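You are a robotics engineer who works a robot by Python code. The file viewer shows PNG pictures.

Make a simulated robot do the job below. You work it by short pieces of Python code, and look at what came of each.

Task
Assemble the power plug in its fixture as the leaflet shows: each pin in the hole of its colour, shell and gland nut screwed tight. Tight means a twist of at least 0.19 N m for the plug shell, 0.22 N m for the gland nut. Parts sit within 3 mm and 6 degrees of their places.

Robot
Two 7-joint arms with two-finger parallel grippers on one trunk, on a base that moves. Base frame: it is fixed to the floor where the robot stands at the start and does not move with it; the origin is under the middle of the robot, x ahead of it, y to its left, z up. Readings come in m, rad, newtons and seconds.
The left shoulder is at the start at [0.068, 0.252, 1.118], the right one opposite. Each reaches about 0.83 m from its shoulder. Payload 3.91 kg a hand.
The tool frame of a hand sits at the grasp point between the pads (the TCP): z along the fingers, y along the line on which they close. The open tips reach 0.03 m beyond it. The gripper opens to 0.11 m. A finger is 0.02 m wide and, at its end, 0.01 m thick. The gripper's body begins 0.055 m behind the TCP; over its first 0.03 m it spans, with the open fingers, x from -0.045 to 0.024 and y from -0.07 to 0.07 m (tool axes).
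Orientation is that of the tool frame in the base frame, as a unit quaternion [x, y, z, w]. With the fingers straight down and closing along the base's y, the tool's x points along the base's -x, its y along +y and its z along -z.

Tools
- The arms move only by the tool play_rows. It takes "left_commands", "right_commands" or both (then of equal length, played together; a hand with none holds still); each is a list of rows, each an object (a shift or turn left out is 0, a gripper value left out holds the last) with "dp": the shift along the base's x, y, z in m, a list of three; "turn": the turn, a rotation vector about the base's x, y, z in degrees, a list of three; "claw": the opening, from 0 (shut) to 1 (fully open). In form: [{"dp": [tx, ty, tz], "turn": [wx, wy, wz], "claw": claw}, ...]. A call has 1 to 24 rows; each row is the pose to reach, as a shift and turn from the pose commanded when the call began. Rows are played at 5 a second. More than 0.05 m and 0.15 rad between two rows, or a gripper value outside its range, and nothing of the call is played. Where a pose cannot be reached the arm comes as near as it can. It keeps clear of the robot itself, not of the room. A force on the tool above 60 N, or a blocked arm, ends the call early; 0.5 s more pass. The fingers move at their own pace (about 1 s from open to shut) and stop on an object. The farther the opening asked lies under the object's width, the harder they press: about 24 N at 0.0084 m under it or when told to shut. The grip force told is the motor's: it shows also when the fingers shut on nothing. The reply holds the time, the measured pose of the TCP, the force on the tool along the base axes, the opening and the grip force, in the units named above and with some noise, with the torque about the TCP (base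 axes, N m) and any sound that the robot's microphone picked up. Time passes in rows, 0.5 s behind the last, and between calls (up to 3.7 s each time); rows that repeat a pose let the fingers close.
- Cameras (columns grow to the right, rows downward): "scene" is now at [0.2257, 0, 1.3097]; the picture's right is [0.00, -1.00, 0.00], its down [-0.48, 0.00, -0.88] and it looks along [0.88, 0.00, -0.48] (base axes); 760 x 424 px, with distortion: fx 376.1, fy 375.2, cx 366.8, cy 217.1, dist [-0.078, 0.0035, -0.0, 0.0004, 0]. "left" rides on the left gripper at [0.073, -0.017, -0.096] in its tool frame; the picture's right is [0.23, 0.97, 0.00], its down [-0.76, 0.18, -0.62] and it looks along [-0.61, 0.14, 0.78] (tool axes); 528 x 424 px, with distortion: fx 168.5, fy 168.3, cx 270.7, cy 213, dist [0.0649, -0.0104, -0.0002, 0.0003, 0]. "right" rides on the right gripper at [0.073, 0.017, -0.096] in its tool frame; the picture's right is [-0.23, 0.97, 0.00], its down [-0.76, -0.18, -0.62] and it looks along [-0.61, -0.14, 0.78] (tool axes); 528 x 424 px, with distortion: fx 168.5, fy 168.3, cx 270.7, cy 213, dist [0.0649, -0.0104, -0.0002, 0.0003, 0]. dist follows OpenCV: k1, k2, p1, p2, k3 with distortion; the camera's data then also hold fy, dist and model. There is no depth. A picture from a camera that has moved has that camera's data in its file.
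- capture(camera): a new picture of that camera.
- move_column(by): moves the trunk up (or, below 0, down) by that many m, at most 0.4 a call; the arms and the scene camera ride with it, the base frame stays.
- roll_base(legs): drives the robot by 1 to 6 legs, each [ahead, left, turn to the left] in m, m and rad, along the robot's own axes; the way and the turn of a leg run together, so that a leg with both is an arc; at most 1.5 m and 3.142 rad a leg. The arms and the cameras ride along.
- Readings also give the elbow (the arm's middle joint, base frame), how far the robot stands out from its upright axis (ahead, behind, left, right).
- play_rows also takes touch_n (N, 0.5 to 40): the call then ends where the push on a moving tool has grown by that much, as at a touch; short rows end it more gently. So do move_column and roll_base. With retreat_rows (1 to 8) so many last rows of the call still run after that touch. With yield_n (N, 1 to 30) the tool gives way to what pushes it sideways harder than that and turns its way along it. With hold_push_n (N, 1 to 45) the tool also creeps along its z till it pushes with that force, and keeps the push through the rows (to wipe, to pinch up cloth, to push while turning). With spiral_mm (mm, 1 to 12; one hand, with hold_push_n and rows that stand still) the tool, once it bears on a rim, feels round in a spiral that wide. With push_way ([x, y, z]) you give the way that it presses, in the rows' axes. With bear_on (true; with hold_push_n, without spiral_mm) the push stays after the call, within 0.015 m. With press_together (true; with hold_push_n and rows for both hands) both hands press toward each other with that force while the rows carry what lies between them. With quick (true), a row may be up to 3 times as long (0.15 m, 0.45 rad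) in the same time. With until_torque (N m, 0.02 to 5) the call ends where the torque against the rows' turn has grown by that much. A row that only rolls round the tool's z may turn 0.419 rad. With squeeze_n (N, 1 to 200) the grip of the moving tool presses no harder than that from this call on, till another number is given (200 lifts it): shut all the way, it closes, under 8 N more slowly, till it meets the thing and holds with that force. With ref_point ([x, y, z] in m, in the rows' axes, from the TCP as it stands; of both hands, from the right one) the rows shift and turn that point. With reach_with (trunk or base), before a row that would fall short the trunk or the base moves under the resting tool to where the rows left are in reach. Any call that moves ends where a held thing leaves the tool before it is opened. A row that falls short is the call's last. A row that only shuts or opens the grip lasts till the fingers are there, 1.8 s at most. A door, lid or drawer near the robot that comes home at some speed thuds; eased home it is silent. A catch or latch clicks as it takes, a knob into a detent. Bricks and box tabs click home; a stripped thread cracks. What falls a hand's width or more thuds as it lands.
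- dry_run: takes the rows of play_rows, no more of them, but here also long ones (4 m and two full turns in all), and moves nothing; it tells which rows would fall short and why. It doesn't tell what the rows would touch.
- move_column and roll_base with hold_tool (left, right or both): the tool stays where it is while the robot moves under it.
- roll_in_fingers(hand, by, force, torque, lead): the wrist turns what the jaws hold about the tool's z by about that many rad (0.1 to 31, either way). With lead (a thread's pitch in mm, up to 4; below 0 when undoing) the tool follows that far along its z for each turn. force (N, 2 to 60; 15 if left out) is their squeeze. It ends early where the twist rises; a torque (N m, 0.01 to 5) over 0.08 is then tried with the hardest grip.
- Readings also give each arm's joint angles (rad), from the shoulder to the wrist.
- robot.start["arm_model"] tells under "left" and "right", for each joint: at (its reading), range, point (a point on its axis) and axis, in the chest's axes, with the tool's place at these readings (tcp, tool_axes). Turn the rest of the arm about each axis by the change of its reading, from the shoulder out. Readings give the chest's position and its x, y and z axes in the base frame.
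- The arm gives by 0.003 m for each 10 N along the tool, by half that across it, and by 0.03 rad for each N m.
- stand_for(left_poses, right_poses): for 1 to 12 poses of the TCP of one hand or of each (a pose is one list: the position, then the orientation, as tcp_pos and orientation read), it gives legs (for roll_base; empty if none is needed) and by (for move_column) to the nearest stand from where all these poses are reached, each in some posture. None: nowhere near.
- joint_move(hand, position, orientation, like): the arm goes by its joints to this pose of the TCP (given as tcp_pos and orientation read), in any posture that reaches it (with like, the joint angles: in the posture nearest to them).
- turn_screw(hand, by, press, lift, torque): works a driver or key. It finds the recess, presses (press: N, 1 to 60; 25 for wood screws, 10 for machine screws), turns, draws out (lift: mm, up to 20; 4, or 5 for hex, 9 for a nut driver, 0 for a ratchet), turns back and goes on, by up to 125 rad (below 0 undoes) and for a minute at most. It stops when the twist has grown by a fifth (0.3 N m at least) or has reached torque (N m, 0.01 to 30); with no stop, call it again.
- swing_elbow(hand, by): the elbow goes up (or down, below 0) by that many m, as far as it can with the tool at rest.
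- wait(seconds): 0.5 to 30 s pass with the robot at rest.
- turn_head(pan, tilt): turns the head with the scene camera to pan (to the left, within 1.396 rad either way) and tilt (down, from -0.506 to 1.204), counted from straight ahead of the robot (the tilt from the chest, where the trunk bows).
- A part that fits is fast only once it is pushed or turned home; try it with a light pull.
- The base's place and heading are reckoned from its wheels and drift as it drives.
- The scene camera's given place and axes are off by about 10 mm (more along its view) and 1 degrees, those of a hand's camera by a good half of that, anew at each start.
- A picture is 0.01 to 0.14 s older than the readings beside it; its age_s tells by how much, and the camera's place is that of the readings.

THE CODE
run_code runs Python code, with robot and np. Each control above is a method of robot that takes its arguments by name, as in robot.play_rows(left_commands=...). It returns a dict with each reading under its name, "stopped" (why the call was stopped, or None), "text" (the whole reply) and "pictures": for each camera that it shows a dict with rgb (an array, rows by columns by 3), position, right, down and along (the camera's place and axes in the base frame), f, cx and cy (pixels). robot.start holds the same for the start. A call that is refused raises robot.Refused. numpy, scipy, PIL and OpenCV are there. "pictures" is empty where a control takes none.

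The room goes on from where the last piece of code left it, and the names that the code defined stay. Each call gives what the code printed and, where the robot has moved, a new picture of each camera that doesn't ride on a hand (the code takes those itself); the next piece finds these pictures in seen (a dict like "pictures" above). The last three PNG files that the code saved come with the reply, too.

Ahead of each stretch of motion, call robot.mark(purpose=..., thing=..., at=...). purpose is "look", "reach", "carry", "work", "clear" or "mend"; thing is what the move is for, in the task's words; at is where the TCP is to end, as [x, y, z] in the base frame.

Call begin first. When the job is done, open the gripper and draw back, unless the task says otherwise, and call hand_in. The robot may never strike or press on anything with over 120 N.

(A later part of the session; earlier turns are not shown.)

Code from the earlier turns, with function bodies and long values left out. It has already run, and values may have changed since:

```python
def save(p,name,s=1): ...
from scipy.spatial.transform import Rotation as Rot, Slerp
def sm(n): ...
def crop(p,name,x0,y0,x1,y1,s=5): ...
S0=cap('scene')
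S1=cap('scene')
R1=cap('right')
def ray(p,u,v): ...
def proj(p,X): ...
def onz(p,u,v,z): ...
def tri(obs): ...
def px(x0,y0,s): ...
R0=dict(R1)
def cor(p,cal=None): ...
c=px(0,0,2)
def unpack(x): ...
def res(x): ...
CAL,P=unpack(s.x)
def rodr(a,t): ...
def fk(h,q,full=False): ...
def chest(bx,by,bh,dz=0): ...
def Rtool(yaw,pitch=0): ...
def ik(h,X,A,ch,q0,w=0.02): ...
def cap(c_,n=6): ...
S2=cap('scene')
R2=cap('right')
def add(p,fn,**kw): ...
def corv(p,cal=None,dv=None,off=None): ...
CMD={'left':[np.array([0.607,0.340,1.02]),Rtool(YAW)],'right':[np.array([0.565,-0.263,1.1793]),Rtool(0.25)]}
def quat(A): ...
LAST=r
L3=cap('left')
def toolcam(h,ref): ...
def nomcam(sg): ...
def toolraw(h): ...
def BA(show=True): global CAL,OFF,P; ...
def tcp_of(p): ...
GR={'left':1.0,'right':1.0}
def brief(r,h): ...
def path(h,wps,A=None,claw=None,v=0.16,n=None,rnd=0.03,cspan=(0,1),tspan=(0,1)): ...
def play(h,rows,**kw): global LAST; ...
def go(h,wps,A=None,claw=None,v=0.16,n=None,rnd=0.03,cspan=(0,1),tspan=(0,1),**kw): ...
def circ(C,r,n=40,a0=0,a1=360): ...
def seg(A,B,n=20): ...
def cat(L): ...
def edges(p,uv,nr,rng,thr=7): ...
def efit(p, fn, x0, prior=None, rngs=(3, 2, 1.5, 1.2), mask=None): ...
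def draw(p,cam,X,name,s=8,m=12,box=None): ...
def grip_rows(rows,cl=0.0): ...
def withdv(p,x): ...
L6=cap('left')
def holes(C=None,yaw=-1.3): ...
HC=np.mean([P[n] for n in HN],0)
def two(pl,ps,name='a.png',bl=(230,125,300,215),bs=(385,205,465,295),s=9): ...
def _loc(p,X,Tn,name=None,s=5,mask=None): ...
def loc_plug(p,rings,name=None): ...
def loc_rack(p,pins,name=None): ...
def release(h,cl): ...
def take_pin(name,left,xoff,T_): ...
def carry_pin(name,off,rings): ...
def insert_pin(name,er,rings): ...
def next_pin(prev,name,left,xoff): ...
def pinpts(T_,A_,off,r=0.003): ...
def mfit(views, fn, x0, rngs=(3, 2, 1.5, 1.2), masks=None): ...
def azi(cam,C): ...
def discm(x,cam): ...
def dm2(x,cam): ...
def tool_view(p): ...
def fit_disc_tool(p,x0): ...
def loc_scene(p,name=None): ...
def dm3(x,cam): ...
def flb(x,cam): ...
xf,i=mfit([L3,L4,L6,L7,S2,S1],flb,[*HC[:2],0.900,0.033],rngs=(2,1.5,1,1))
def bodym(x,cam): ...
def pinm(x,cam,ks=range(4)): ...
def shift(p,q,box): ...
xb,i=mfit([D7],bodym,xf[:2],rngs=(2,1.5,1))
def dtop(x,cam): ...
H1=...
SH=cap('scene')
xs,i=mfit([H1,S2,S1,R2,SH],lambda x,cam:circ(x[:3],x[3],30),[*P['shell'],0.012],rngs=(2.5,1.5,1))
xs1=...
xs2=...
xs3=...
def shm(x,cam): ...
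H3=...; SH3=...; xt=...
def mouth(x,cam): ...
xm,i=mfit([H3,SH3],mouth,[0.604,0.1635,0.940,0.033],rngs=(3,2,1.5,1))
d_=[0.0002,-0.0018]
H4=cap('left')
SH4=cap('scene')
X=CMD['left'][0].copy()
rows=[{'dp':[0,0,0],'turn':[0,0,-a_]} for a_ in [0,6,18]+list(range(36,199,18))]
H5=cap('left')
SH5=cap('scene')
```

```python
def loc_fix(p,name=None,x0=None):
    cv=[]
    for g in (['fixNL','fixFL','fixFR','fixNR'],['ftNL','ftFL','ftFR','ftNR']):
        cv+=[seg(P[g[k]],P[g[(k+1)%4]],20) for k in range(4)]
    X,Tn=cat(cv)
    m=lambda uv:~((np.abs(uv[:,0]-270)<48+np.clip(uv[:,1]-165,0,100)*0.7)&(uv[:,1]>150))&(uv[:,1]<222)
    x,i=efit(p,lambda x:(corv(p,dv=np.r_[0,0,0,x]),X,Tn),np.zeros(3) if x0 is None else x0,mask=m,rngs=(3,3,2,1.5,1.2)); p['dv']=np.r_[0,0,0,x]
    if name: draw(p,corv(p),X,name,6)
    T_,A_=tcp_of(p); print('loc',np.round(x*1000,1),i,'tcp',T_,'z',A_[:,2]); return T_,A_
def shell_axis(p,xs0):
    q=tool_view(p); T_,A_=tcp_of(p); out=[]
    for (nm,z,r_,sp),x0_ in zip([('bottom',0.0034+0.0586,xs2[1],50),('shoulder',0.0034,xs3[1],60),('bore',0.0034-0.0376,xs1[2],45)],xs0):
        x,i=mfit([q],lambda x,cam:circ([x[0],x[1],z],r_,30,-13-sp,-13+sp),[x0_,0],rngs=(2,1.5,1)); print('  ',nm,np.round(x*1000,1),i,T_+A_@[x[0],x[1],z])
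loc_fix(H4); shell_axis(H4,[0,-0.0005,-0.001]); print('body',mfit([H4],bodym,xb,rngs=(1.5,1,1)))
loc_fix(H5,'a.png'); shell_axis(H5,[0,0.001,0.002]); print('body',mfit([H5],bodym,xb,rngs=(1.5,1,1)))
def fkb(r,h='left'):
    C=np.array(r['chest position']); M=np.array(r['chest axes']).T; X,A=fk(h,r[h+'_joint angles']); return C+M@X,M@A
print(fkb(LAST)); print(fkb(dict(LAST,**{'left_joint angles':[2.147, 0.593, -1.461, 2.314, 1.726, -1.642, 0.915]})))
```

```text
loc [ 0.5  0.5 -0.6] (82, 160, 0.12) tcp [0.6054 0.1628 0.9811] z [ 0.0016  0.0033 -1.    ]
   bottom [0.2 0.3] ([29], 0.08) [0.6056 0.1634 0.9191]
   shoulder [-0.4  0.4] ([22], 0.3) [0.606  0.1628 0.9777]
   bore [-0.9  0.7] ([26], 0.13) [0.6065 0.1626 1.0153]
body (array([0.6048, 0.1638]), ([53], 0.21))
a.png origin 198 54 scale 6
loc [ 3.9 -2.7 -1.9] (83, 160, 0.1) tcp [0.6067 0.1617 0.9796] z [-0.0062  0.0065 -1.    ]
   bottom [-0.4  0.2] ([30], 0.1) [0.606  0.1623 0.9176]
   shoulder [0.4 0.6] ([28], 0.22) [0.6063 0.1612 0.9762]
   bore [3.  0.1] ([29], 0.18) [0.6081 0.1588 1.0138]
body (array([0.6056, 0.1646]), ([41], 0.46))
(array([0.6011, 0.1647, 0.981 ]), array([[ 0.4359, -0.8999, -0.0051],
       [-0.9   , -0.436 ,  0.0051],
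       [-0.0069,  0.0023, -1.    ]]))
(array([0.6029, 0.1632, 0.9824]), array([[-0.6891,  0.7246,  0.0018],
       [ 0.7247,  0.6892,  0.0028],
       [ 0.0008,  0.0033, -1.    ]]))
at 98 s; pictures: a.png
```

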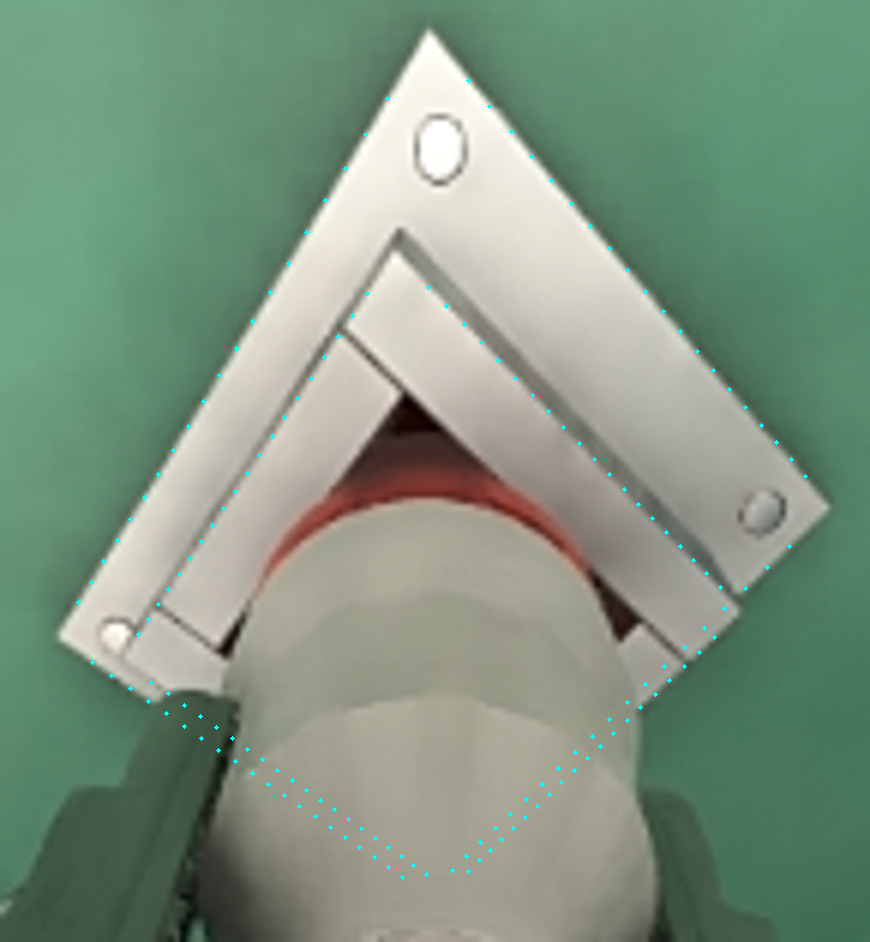

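```python
DEL=np.array([0.0022,-0.0002,-0.004])
r=play('left',[{'dp':[-0.001,0.0011,0]},{'dp':[-0.0019,0.0022,0],'claw':0.58}])
H6=cap('left'); loc_fix(H6,x0=np.array([0.0035,-0.0025,-0.001])); T_,A_=tcp_of(H6); print('true tcp',T_-A_@DEL)
shell_axis(H6,[-0.002,-0.002,-0.002]); print('body',mfit([H6],bodym,xb,rngs=(1.5,1,1)),np.mean([P[n] for n in['ftNL','ftFL','ftFR','ftNR']],0))
SH6=cap('scene'); two(H6,SH6,bl=(205,115,335,245),bs=(370,185,480,315),s=6)
```

```text
t 99.0 stop: None | tcp [0.6028, 0.1659, 0.9788] q [0.847, -0.531, 0.001, 0.001] F [-0.2, 0.2, 0.4] T [0.03, 0.0, 0.01] w 0.0635 gf 0.1 j [2.016, 0.586, -1.337, 2.327, 1.682, -1.747, -2.52]
    left joints allow a turn about the tool's z of: [0.349, -5.585]
loc [ 3.9 -0.9 -0.4] (80, 160, 0.1) tcp [0.6068 0.1625 0.9776] z [ 0.0001 -0.0033 -1.    ]
true tcp [0.6057 0.1643 0.9736]
   bottom [-2.8  0.5] ([30], 0.11) [0.6052 0.1645 0.9156]
   shoulder [-3.7  0.6] ([27], 0.23) [0.6047 0.1655 0.9742]
   bore [-3.1 -0.7] ([25], 0.14) [0.6062 0.1657 1.0118]
body (array([0.6059, 0.1634]), ([55], 0.2)) [0.6054 0.1634 0.8847]
at 99 s; pictures: scene, a.png
```

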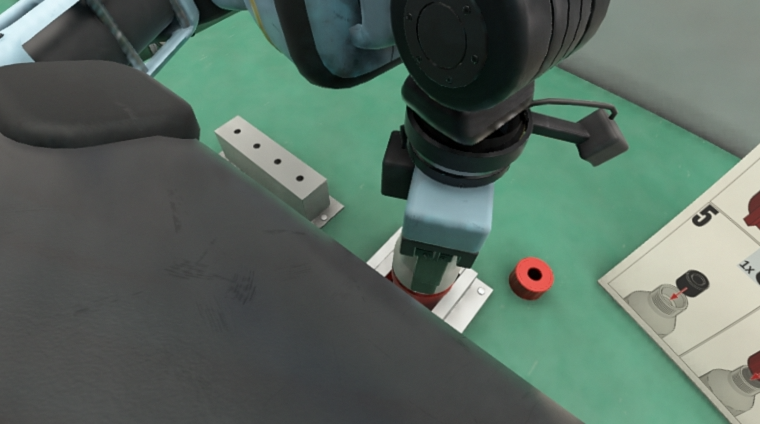

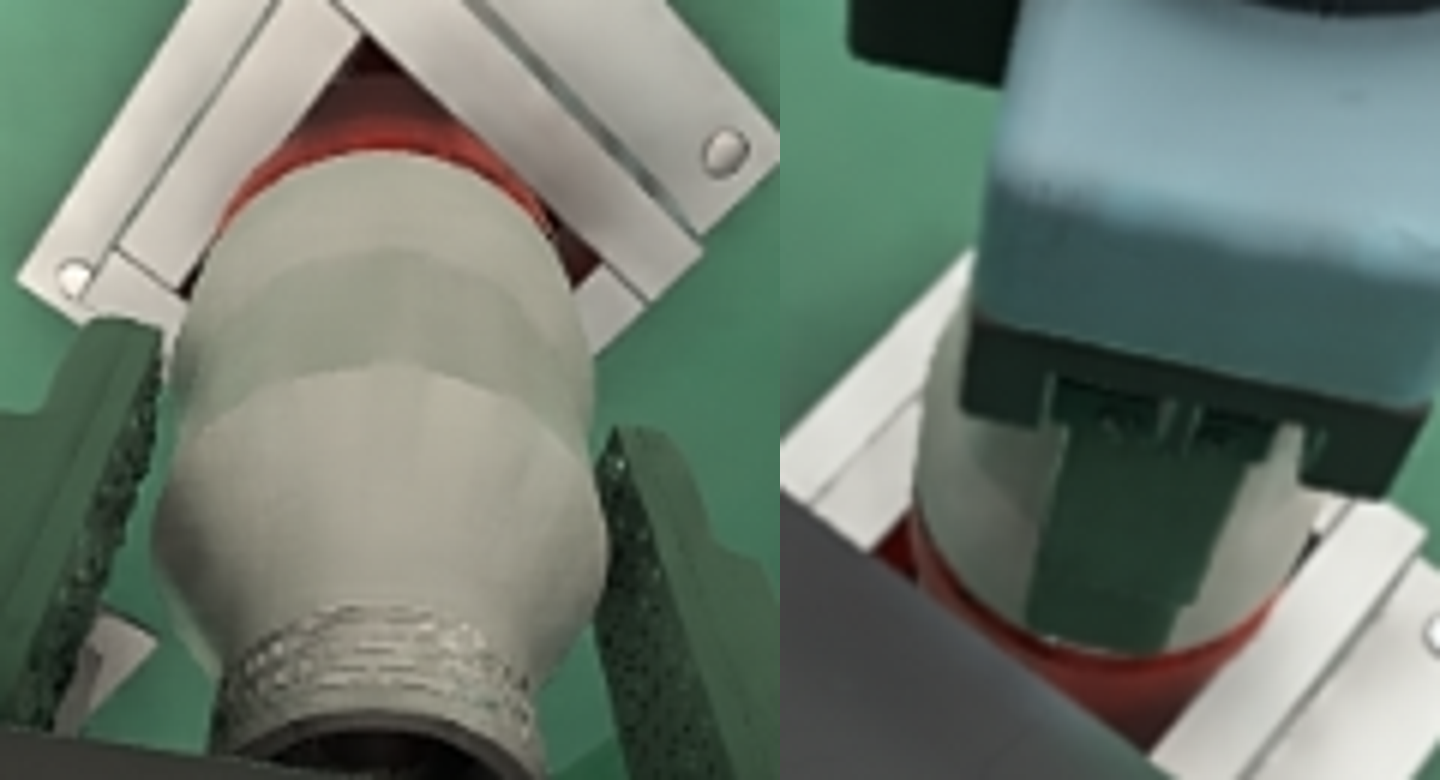

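```python
CMD['left'][0]=np.array([0.6030,0.1650,0.9785])
def twist(h,deg,dp=(0,0,0),step=23):
    n=int(np.ceil(abs(deg)/step))+1; w=np.ones(n); w[0]=w[-1]=0.5; s=np.cumsum(w)/w.sum()
    return [{'dp':(np.array(dp)*k).tolist(),'turn':[0,0,deg*k]} for k in s]
robot.mark(purpose="work",thing="plug shell",at=[0.603,0.164,0.974])
play('left',twist('left',210,(0,-0.0006,0.0025)))
H7=cap('left'); T_,A_=loc_fix(H7); print('true tcp',T_-A_@DEL); print(mfit([tool_view(H7)],shm,[-0.002,0,0.004]))
r=robot.roll_in_fingers(hand='left',by=6.28,force=20,torque=0.3,lead=2.5); LAST=r; brief(r,'left')
H8=cap('left'); SH8=cap('scene'); two(H8,SH8,bl=(205,115,335,245),bs=(370,185,480,315),s=6)
```

```text
t 101.7 stop: None | tcp [0.6018, 0.1639, 0.9818] q [0.292, 0.956, 0.001, 0.001] F [-0.7, 0.7, -0.5] T [0.02, 0.01, 0.02] w 0.0635 gf 0.0 j [2.162, 0.602, -1.478, 2.327, 1.728, -1.625, 1.133]
    left joints allow a turn about the tool's z of: [4.014, -1.92]
loc [0.7 0.4 0.1] (81, 160, 0.1) tcp [0.6035 0.1642 0.9805] z [ 0.0029  0.0005 -1.    ]
true tcp [0.6055 0.1631 0.9765]
(array([-0.0022,  0.0006,  0.0024]), ([81], 0.3))
t 113.6 stop: None | tcp [0.6019, 0.1646, 0.9787] q [0.955, -0.295, -0.001, 0.001] F [0.3, -0.4, -0.1] T [-0.01, -0.01, -0.02] w 0.07 gf 0.0 j [1.845, 0.536, -1.169, 2.323, 1.63, -1.908, -1.986]
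    left_mean force: [0.62, -0.11, 0.19]
    right_mean force: [-0.1, -0.14, 0.19]
    fingers rolled: 6.283
    strokes: 3
at 114 s; pictures: scene, a.png
```

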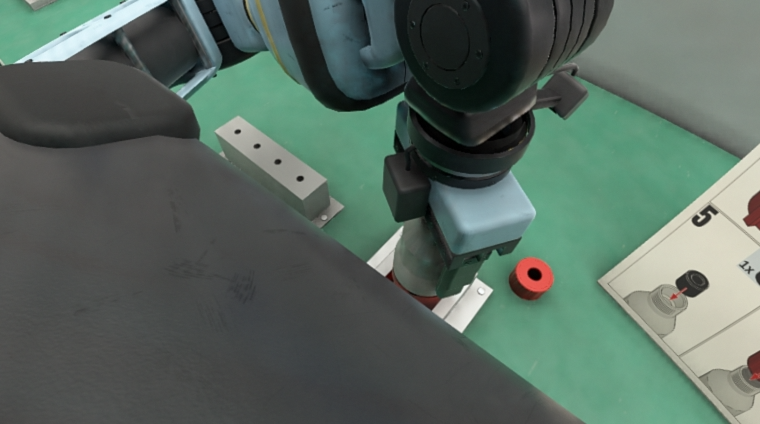

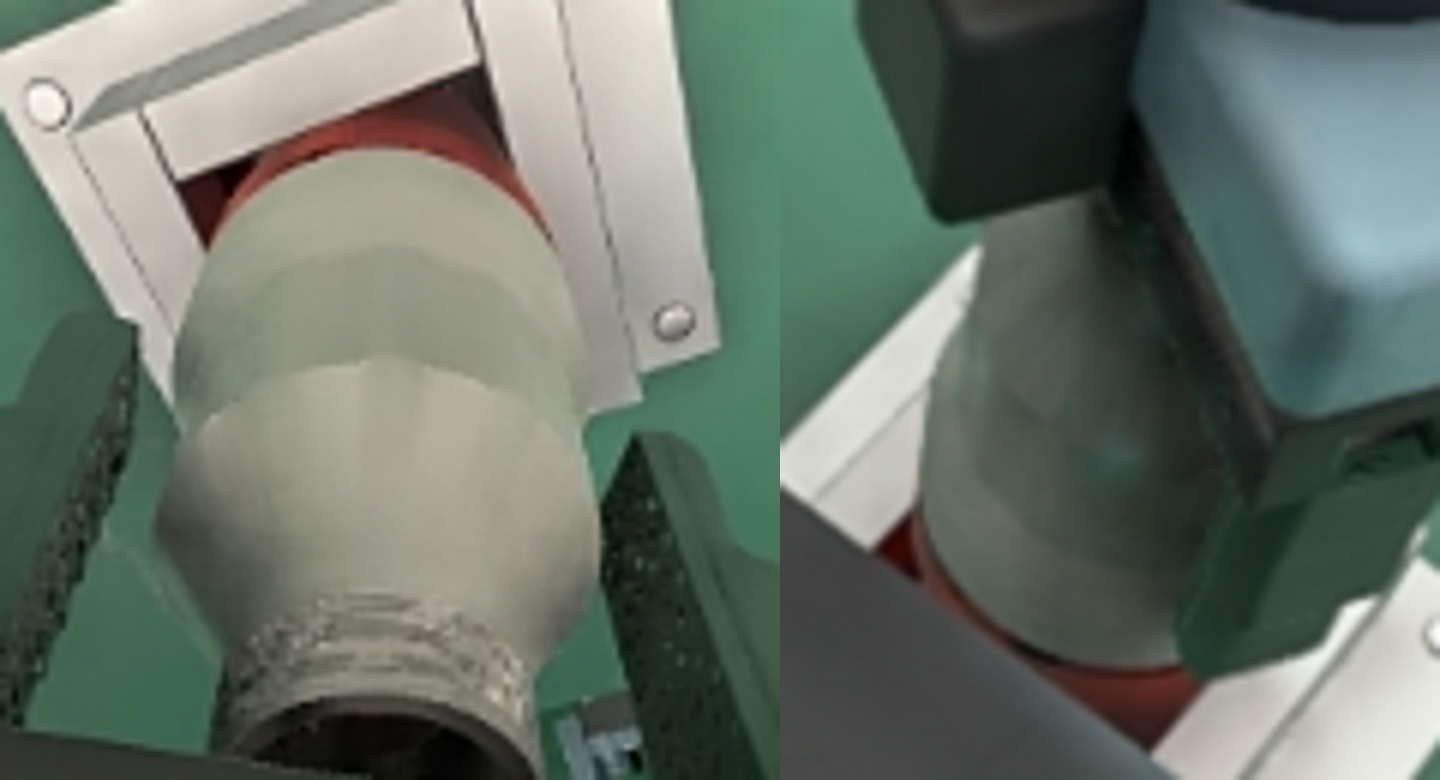

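```python
def mouthz(s,z0):
    loc_scene(s)
    b_,i=mfit([s],lambda x,cam:circ([*x,xf[2]],xf[3],30,azi(cam,HC)+100,azi(cam,HC)+215),xb,rngs=(1.5,1,1))
    x,i2=mfit([s],lambda x,cam:circ([0.6055,0.1636,x[0]],0.0327,30,azi(cam,HC)+150,azi(cam,HC)+205),[z0],rngs=(1.5,1,1)); print('body',b_,i,'mouth z',x,i2)
for s,z in((SH4,0.919),(SH6,0.918),(SH8,0.914)): mouthz(s,z)
T_,A_=loc_fix(H8,x0=np.array([0.004,-0.001,0])); print('true tcp',T_-A_@DEL); x,i=mfit([tool_view(H8)],shm,[-0.002,0,0.003]); print(x,i,T_+A_@x)
print(LAST['left_elbow'])
```

```text
loc [ 0.6 -0.1 -0.7] (103, 110, 0.12)
body [0.6066 0.1651] ([12], 0.33) mouth z [0.9193] ([30], 0.1)
loc [ 0.5 -0.1 -0.6] (110, 110, 0.11)
body [0.6047 0.1637] ([16], 0.21) mouth z [0.9184] ([30], 0.1)
loc [ 0.5 -0.2 -0.6] (110, 110, 0.1)
body [0.6062 0.1651] ([17], 0.21) mouth z [0.915] ([30], 0.1)
loc [ 4.2 -1.8 -0.5] (81, 160, 0.13) tcp [0.6075 0.162  0.9775] z [-0.0022 -0.0017 -1.    ]
true tcp [0.6055 0.163  0.9735]
[-0.0024  0.0001  0.0025] ([90], 0.27) [0.6054 0.1632 0.975 ]
[0.6257, 0.4565, 1.0636]
at 114 s; pictures: none, as the robot has not moved
```

```python
robot.mark(purpose="work",thing="plug shell",at=[0.602,0.164,0.9745])
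r=robot.roll_in_fingers(hand='left',by=12.5,force=20,torque=0.3,lead=3.0); LAST=r; brief(r,'left'); print(r['left_elbow'])
H9=cap('left'); SH9=cap('scene'); two(H9,SH9,bl=(205,115,335,245),bs=(370,185,480,315),s=6)
```

```text
t 140.5 stop: the twist at the wrist rose to the torque asked for | tcp [0.6033, 0.164, 0.9747] q [0.894, 0.449, -0.002, -0.002] F [-1.2, 0.4, 0.6] T [0.0, 0.0, 0.0] w 0.0696 gf 0.1 j [1.772, 0.513, -1.112, 2.321, 1.597, -1.969, -0.461]
    left_mean force: [-0.04, 0.9, 0.28]
    right_mean force: [-0.13, 0.03, 0.12]
    fingers rolled: 8.919
    strokes: 5
    stopped: the twist at the wrist rose to the torque asked for
[0.6227, 0.4469, 1.0428]
at 140 s; pictures: scene, a.png
```

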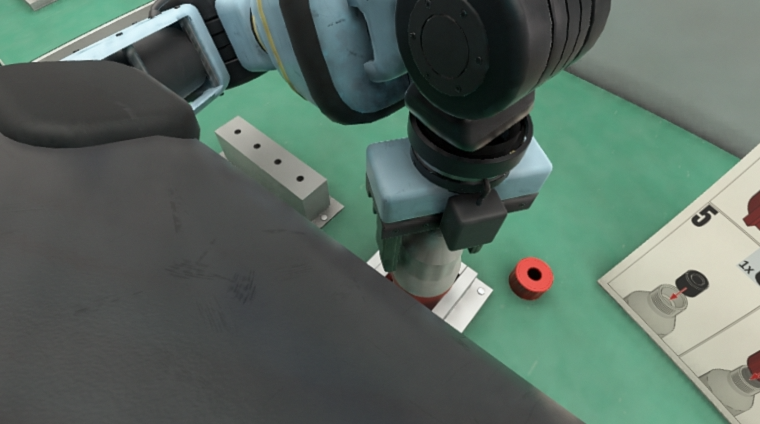

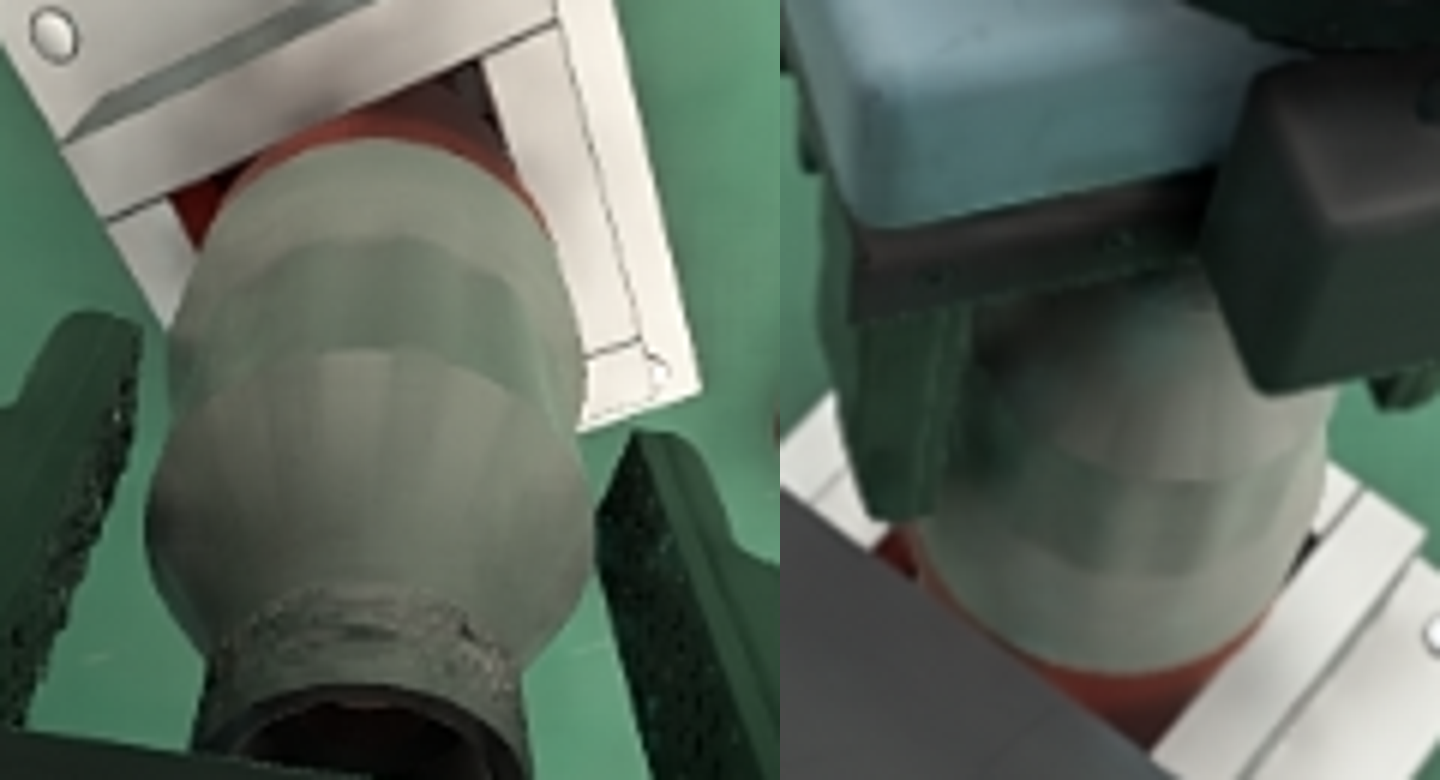

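```python
mouthz(SH9,0.911)
xse,i=mfit([R2,R1,S1,R0],lambda x,cam:circ(x[:3],x[3],24,azi(cam,P['seal'])-80,azi(cam,P['seal'])+80),[*P['seal'],0.012],rngs=(2,1.5,1)); print('seal top',xse,i)
xn,i=mfit([S2,L3,L6,R2,S1],lambda x,cam:cat([circ(x[:3],x[3],40),circ(x[:3],x[4],20)]),[*P['nut'],0.02,0.0075],rngs=(2,1.5,1)); print('nut top',xn,i)
xnb,i=mfit([S2,L3,L6,R2,S1],lambda x,cam:circ([xn[0],xn[1],x[0]],x[1],30,azi(cam,xn)+110,azi(cam,xn)+250),[0.847,xn[3]],rngs=(2,1.5,1)); print('nut bottom',xnb,i)
print('leaflet',onz(corv(S2),*c(1196,563),0.847),onz(corv(R2),*c(452,306),0.847),tri([(corv(S1),*c(781,24)),(dict(corv(dict(S0,old=True))),*c(779,445))]))
CMD['left']=[np.array(LAST['left_tcp_pos']),Rtool(-126.65)]
CMD['right']=[np.array(LAST['right_tcp_pos']),Rtool(0.25)]
GR['left']=0.635
X=CMD['left'][0]
rl=path('left',[[X[0],X[1],1.10],[0.64,0.37,1.09]],A=Rtool(-100),tspan=(0.3,1),rnd=0.04,n=14)
rr=path('right',[[0.523,-0.443,1.0],[0.523,-0.443,0.925]],A=Rtool(-15),claw=0.42,rnd=0.06,n=14)
print(robot.dry_run(left_commands=rl,right_commands=rr)['text'])
```

```text
loc [ 0.6 -0.1 -0.5] (100, 110, 0.1)
body [0.6046 0.164 ] ([15], 0.18) mouth z [0.9116] ([30], 0.11)
seal top [ 0.5258 -0.4447  0.8594  0.0134] ([23, 19, 13, 8], 0.27)
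nut top [0.6941 0.0709 0.8704 0.0209 0.0078] ([60, 60, 60, 60, 60], 0.19)
nut bottom [0.8462 0.0211] ([30, 30, 30, 30, 30], 0.1)
leaflet [0.7491 0.004  0.847 ] [ 0.6137 -0.3943  0.847 ] (array([ 0.9116, -0.042 ,  1.1039]), [np.float64(7.640000916990938e-05), np.float64(7.640000916982512e-05)])
right hand would fall short: row 4, 5, 6, 7, 8, 9, 10 (row 4: joint 1, 6 at its end (1 is at the shoulder); short by 0.01 m and 0.0 rad; another posture of the arm reaches the last pose; with reach_with the robot looks for a place from which the rows are in reach)
at 140 s; pictures: scene
```

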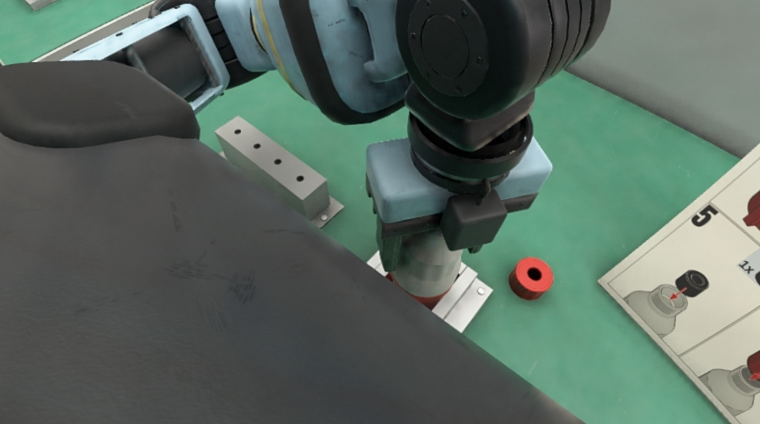

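```python
CH=(np.array(LAST['chest position']),np.array(LAST['chest axes']).T)
for wp in ([0.56,-0.30,1.02],[0.55,-0.35,1.0]):
    rr=path('right',[wp,[0.523,-0.443,0.96],[0.523,-0.443,0.925]],A=Rtool(-15),claw=0.42,rnd=[0.08,0.03],n=15)
    print(wp,robot.dry_run(right_commands=rr)['text'])
q0=np.array(LAST['right_joint angles'])
for X_ in ([0.523,-0.443,0.925],[0.523,-0.443,0.885],[0.55,-0.3,0.98],[0.6,-0.1,1.06],[0.603,0.164,1.07],[0.603,0.164,1.04]):
    q0,er_,mg=ik('right',X_,Rtool(-15),CH,q0); print(X_,np.round(q0,2),round(er_,4),round(mg,2))
```

```text
[0.56, -0.3, 1.02] every row is in reach
[0.55, -0.35, 1.0] every row is in reach
[0.523, -0.443, 0.925] [ 1.43  2.06 -1.16  2.32 -1.47  1.25 -2.57] 0.0 0.19
[0.523, -0.443, 0.885] [ 1.22  2.05 -1.15  2.31 -1.55  1.07 -2.53] 0.0 0.2
[0.55, -0.3, 0.98] [ 0.7   1.96 -0.16  2.51 -1.26  1.31 -2.05] 0.0058 0.0
[0.6, -0.1, 1.06] [-0.31  2.41  1.23  2.31 -1.01  1.36 -1.45] 0.0 0.15
[0.603, 0.164, 1.07] [-0.66  2.57  1.57  2.24 -1.21  1.04 -1.2 ] 0.1178 0.0
[0.603, 0.164, 1.04] [-0.76  2.57  1.57  2.26 -1.31  1.04 -1.18] 0.118 0.0
at 140 s; pictures: scene
```

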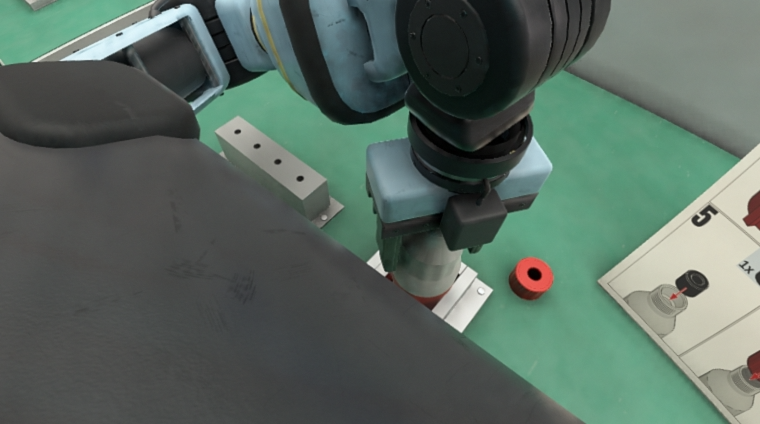

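```python
def play2(rl,rr,**kw):
    global LAST
    r=robot.play_rows(left_commands=rl,right_commands=rr,**kw); LAST=r
    for h,rows in(('left',rl),('right',rr)):
        CMD[h][0]=np.array(r[h+'_tcp_pos']) if r['stopped'] else CMD[h][0]+rows[-1].get('dp',[0,0,0])
        CMD[h][1]=Rot.from_rotvec(np.radians(rows[-1].get('turn',[0,0,0]))).as_matrix()@CMD[h][1]
        for w in rows:
            if 'claw' in w: GR[h]=w['claw']
        brief(r,h)
    return r
X=CMD['left'][0]
rl=path('left',[[X[0],X[1],1.10],[0.64,0.39,1.085]],A=Rtool(-95),tspan=(0.3,1),rnd=0.04,n=15)
rr=path('right',[[0.57,-0.32,1.01],[0.523,-0.443,0.96],[0.523,-0.443,0.92]],A=Rtool(-15),claw=0.42,rnd=[0.08,0.03],n=15)
t=robot.dry_run(left_commands=rl,right_commands=rr)['text']; print(t)
if 'every row' in t:
    robot.mark(purpose="reach",thing="cable seal",at=[0.523,-0.443,0.885])
    play2(rl,rr)
    E1=cap('right'); crop(E1,'a.png',205,120,345,240,8); print(tcp_of(E1)); LW=cap('left'); save(LW,'b.png',2)
```

```text
every row is in reach
t 144.1 stop: None | tcp [0.6401, 0.3894, 1.0849] q [0.739, 0.674, -0.002, 0.001] F [-0.5, 0.0, -0.5] T [0.02, 0.01, -0.01] w 0.0696 gf 0.0 j [2.344, 1.246, -1.354, 2.161, 1.932, -1.908, -0.679]
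    left joints allow a turn about the tool's z of: [2.269, -3.665]
    right joints allow a turn about the tool's z of: [5.585, -0.349]
t 144.1 stop: None | tcp [0.5228, -0.442, 0.9204] q [0.131, 0.991, 0.001, 0.001] F [0.7, 0.3, -0.4] T [-0.01, -0.02, -0.01] w 0.0456 gf 0.1 j [2.283, 2.016, -1.752, 2.328, -1.628, 1.642, -2.559]
    left joints allow a turn about the tool's z of: [2.269, -3.665]
    right joints allow a turn about the tool's z of: [5.585, -0.349]
(array([ 0.5223, -0.4418,  0.9174]), array([[-0.9662,  0.2579,  0.002 ],
       [ 0.2579,  0.9662,  0.0024],
       [-0.0013,  0.0029, -1.    ]]))
at 144 s; pictures: scene, a.png, b.png
```

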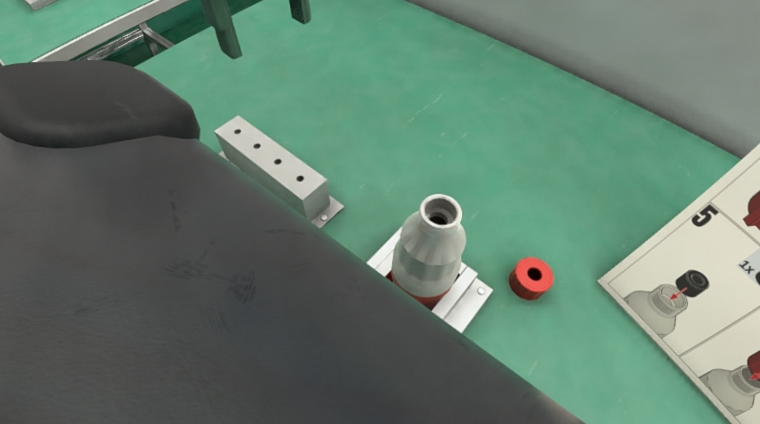

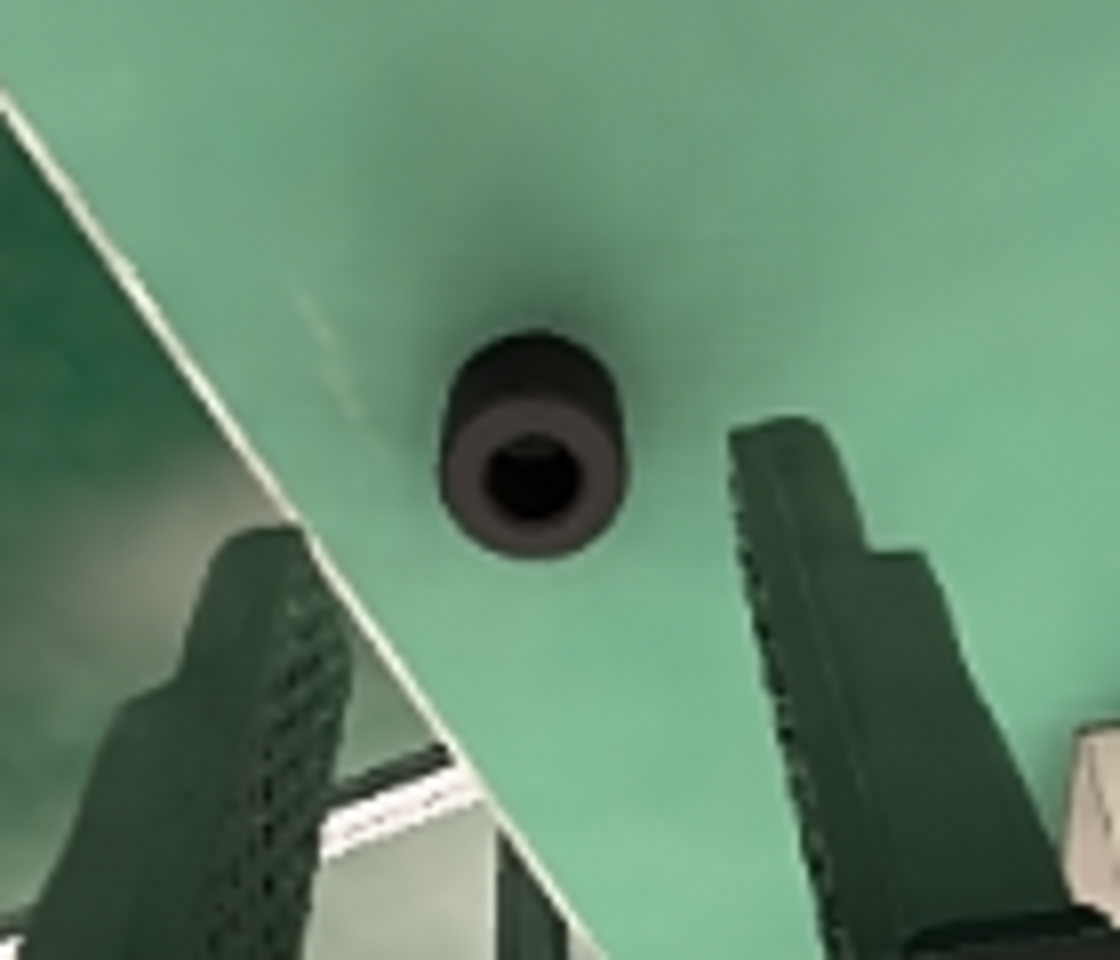

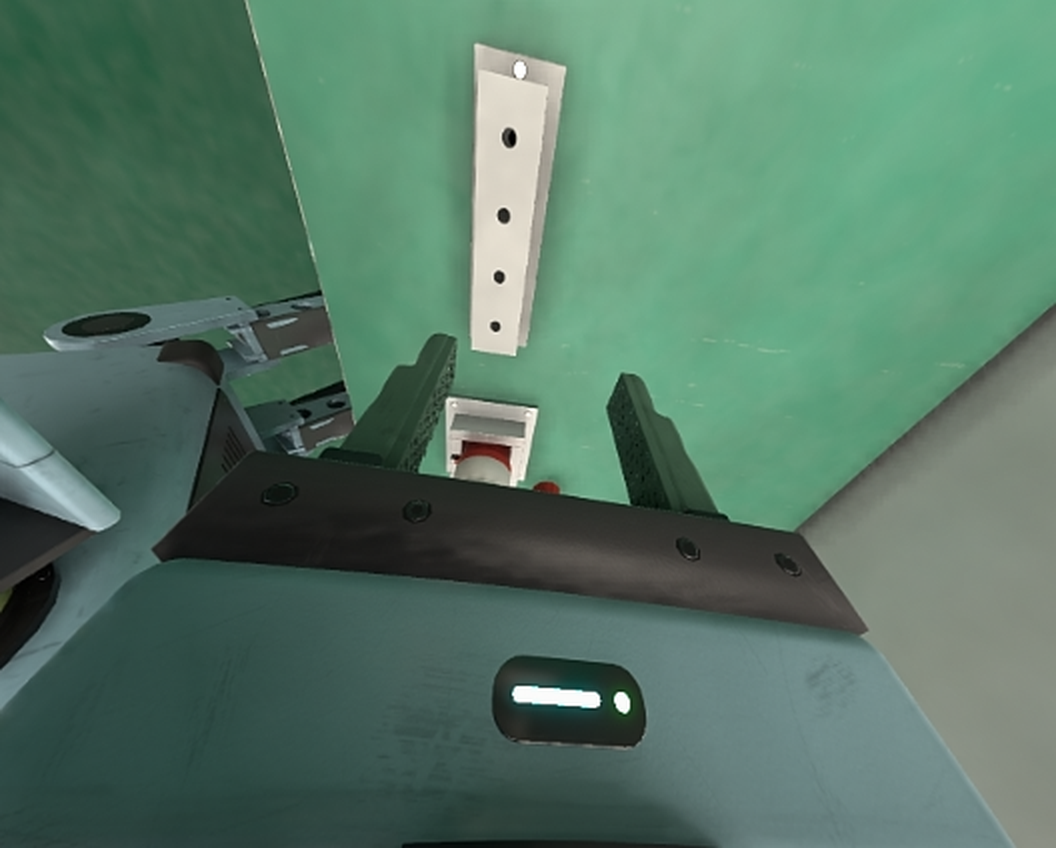

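```python
E1['dv']=np.array([0,0,0,0,0,0.0015])
def sealm(x,cam):
    # x: cx,cy,ztop,r,rin,height
    az=azi(cam,x[:2]); sg=1 if cam['along'][2]<0 else -1
    return cat([circ(x[:3],x[3],40),circ(x[:3],x[4],20),circ([x[0],x[1],x[2]-sg*x[5]],x[3],24,az+105,az+255)])
c0=onz(corv(E1),205+534/8-.5,120+477/8-.5,0.863); print(c0)
x,i=mfit([E1],lambda x,cam:sealm(np.r_[x,x[2]-0.8462],cam),[*c0,0.012,0.0063],rngs=(2,1.5,1)); print('E1 on table',x,i); xe=x
x,i=mfit([E1,R2],sealm,np.r_[x,x[2]-0.8462],rngs=(2,1.5,1)); print('E1+R2',x,i)
T_,A_=tcp_of(E1); print('rel',xe[:3]-T_,A_.T@(xe[:3]-T_))
draw(E1,corv(E1),sealm(np.r_[xe,xe[2]-0.8462],corv(E1))[0],'a.png',16,m=8)
x,i=mfit([H1],lambda x,cam:cat([circ([xs1[0],xs1[1],x[0]],xs1[2],20,azi(cam,xs)-50,azi(cam,xs)+50)]),[xs[2]-0.012],rngs=(2,1.5,1)); print('bore depth',xs[2]-x,i)
im=dict(H1); im['rgb']=(255*(H1['rgb']/255.)**0.6).astype(np.uint8)
draw(im,corv(H1),np.vstack([circ([xs1[0],xs1[1],xs[2]-d_],xs1[2],14,-70,0)[0] for d_ in (0,0.01,0.015)]+[circ([xs1[0],xs1[1],xs[2]],xs1[3])[0]]),'b.png',18,m=3)
SE=cap('scene'); loc_scene(SE)
xo,i=mfit([SE],lambda x,cam:cat([circ([x[0],x[1],1.007],x[2],30),circ([x[0],x[1],1.007],x[3],30,azi(cam,HC)-80,azi(cam,HC)+80)]),[*xb,0.0126,0.0164],rngs=(2,1.2,1)); print('neck',xo,i)
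crop(SE,'c.png',380,185,480,315,7)
```

```text
[ 0.5264 -0.4432  0.863 ]
E1 on table [ 0.5266 -0.4434  0.8631  0.0121  0.0061] ([73], 0.08)
E1+R2 [ 0.5245 -0.4423  0.8678  0.0117  0.006   0.0167] ([77, 84], 0.11)
rel [ 0.0042 -0.0016 -0.0559] [-0.0044 -0.0006  0.0559]
a.png origin 251 153 scale 16
bore depth [0.0132] ([18], 0.1)
b.png origin 245 159 scale 18
loc [ 0.6 -0.2 -0.6] (110, 110, 0.15)
neck [0.6064 0.1647 0.0124 0.0164] ([60], 0.1)
at 144 s; pictures: a.png, b.png, c.png
```

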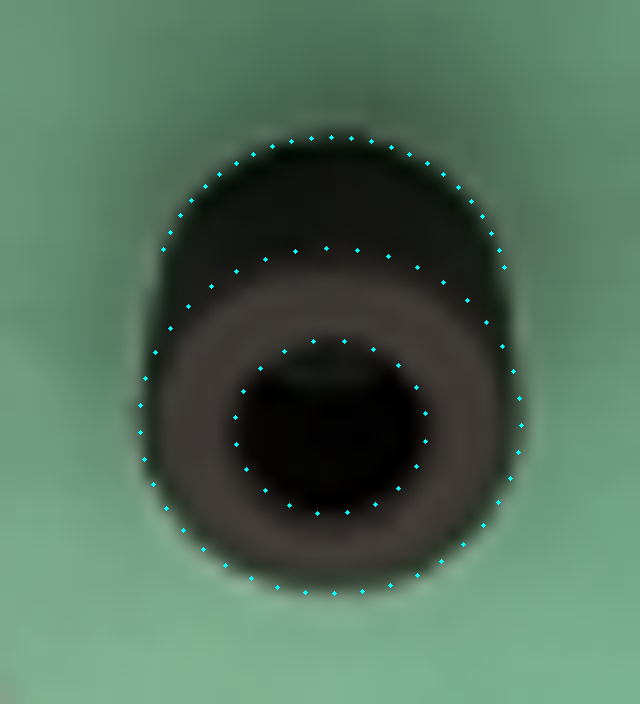

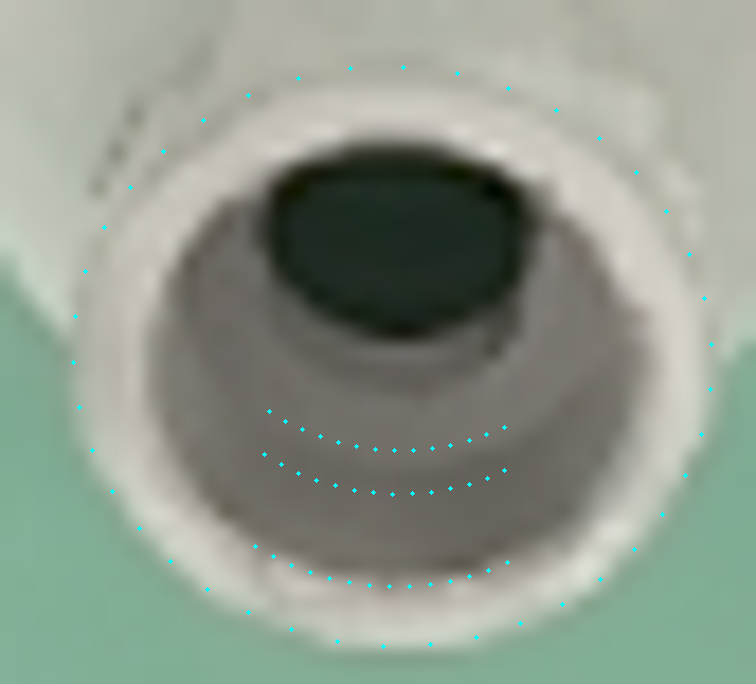

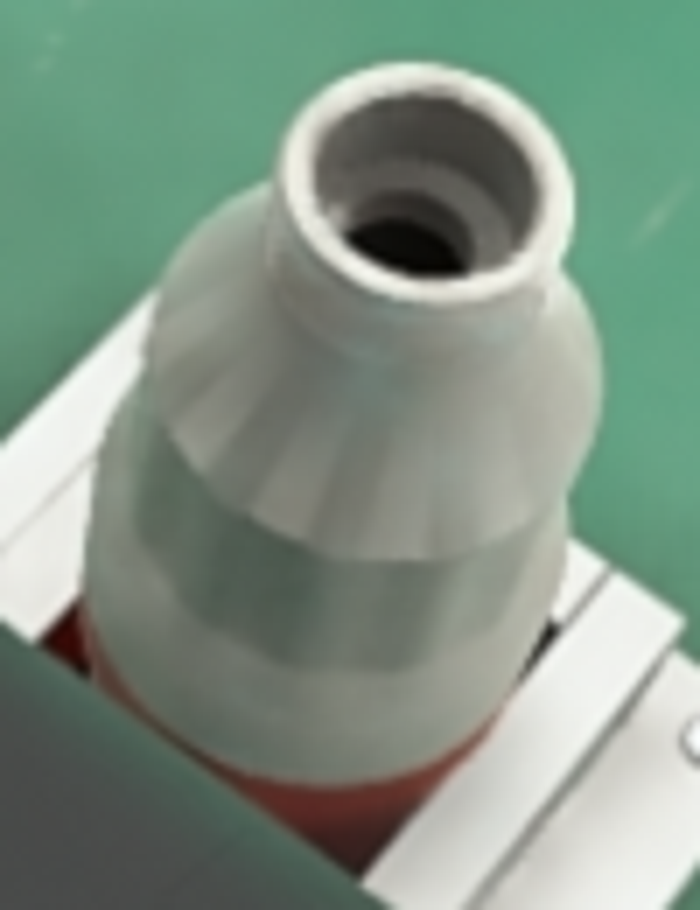

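```python
go('right',[CMD['right'][0]+A_@np.array([-0.0021,-0.0006,0.0285])],claw=0.34,n=4)
E2=cap('right'); q=tool_view(E2)
xt,i=mfit([q],lambda x,cam:sealm(np.r_[x,0.012,0.00605,0.0168],cam),[-0.002,0,0.027],rngs=(3,2,1.5,1)); print(xt,i)
print(mfit([tool_view(E1)],lambda x,cam:sealm(np.r_[x,0.012,0.00605,0.0168],cam),[-0.0044,-0.0006,0.0559]))
draw(q,corv(q),sealm(np.r_[xt,0.012,0.00605,0.0168],corv(q))[0],'a.png',10,m=28)
```

```text
t 145.3 stop: None | tcp [0.5264, -0.4432, 0.8914] q [0.131, 0.991, 0.002, 0.001] F [1.1, -0.2, 0.1] T [0.0, -0.02, -0.04] w 0.0378 gf 0.1 j [2.279, 2.011, -1.855, 2.311, -1.696, 1.564, -2.562]
    right joints allow a turn about the tool's z of: [5.585, -0.349]
[-0.0009 -0.0002  0.0256] ([68], 0.1)
(array([-0.0036, -0.0004,  0.0542]), ([75], 0.09))
a.png origin 228 142 scale 10
at 145 s; pictures: scene, a.png
```

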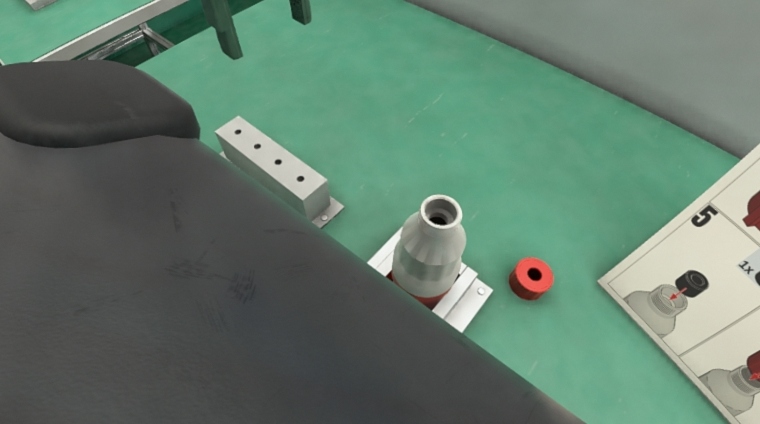

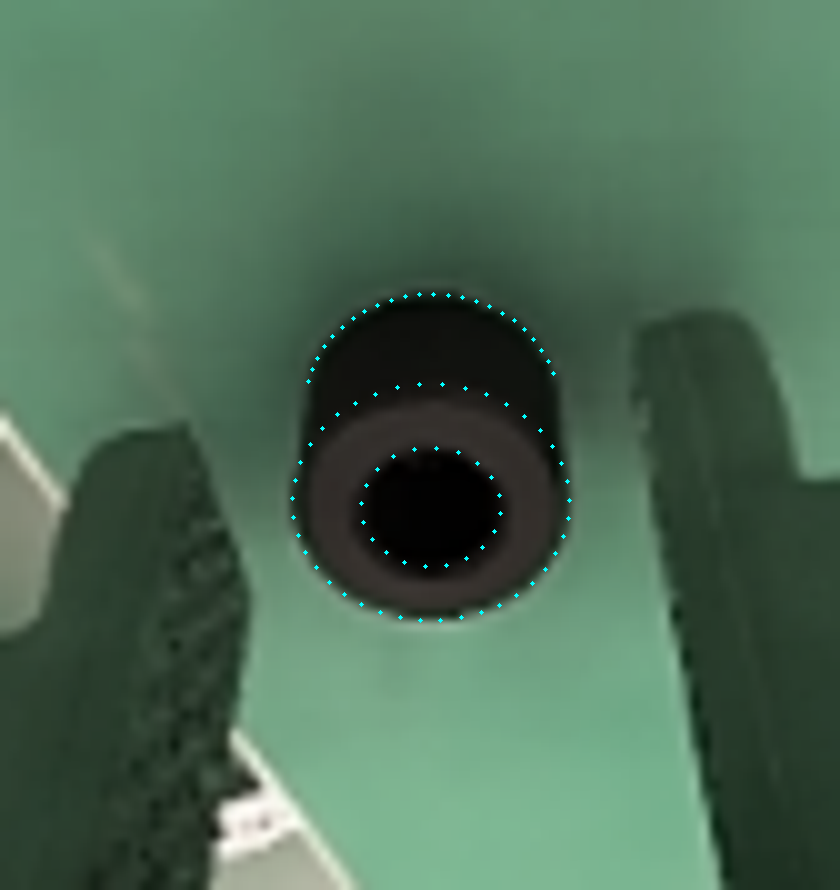

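```python
r=play('right',release('right',0.0))
X=CMD['right'][0]; E=np.array([0.6035,0.1645,0])
for yaw in (-15,0):
  rows=path('right',[[X[0],X[1],0.96],[0.59,-0.27,1.05],[E[0],E[1],1.095],[E[0],E[1],1.064]],A=Rtool(yaw),rnd=[0.05,0.08,0.022],v=0.17)
  print(len(rows),max(np.linalg.norm(np.diff([w['dp'] for w in rows],axis=0),axis=1)),robot.dry_run(right_commands=rows)['text'])
```

```text
t 146.1 stop: None | tcp [0.5265, -0.4432, 0.8913] q [0.131, 0.991, 0.002, 0.001] F [-0.1, -0.4, 0.1] T [0.0, -0.02, 0.01] w 0.023 gf 24.5 j [2.278, 2.011, -1.855, 2.311, -1.696, 1.562, -2.562]
    left_mean force: [0.04, -0.02, 0.02]
    right_mean force: [-0.09, 0.1, -0.23]
    right joints allow a turn about the tool's z of: [5.585, -0.349]
24 0.03938348891401544 every row is in reach
24 0.03938348891401544 every row is in reach
at 146 s; pictures: scene
```

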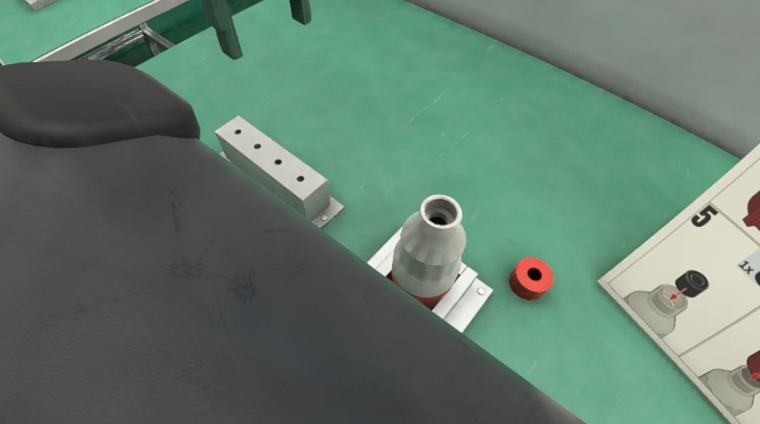

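```python
rows=path('right',[[X[0],X[1],0.96],[0.59,-0.27,1.05],[E[0],E[1],1.095],[E[0],E[1],1.068]],A=Rtool(-10),rnd=[0.05,0.08,0.022],v=0.17)
robot.mark(purpose="carry",thing="cable seal",at=[0.604,0.164,1.045])
play('right',rows)
E3=cap('right'); SE3=cap('scene'); two(E3,SE3,bl=(215,130,325,230),bs=(395,150,495,250),s=8); print(tcp_of(E3))
```

```text
t 151.4 stop: None | tcp [0.6021, 0.165, 1.0673] q [0.086, 0.996, -0.002, -0.001] F [0.4, -0.3, 0.2] T [0.0, 0.02, 0.0] w 0.023 gf 24.1 j [2.449, -0.077, -1.494, 1.677, -1.183, 1.576, -1.196]
    right joints allow a turn about the tool's z of: [1.222, -1.745]
(array([0.6034, 0.1647, 1.0659]), array([[-0.9851,  0.1719, -0.0001],
       [ 0.1719,  0.9851, -0.0044],
       [-0.0006, -0.0043, -1.    ]]))
at 151 s; pictures: scene, a.png
```

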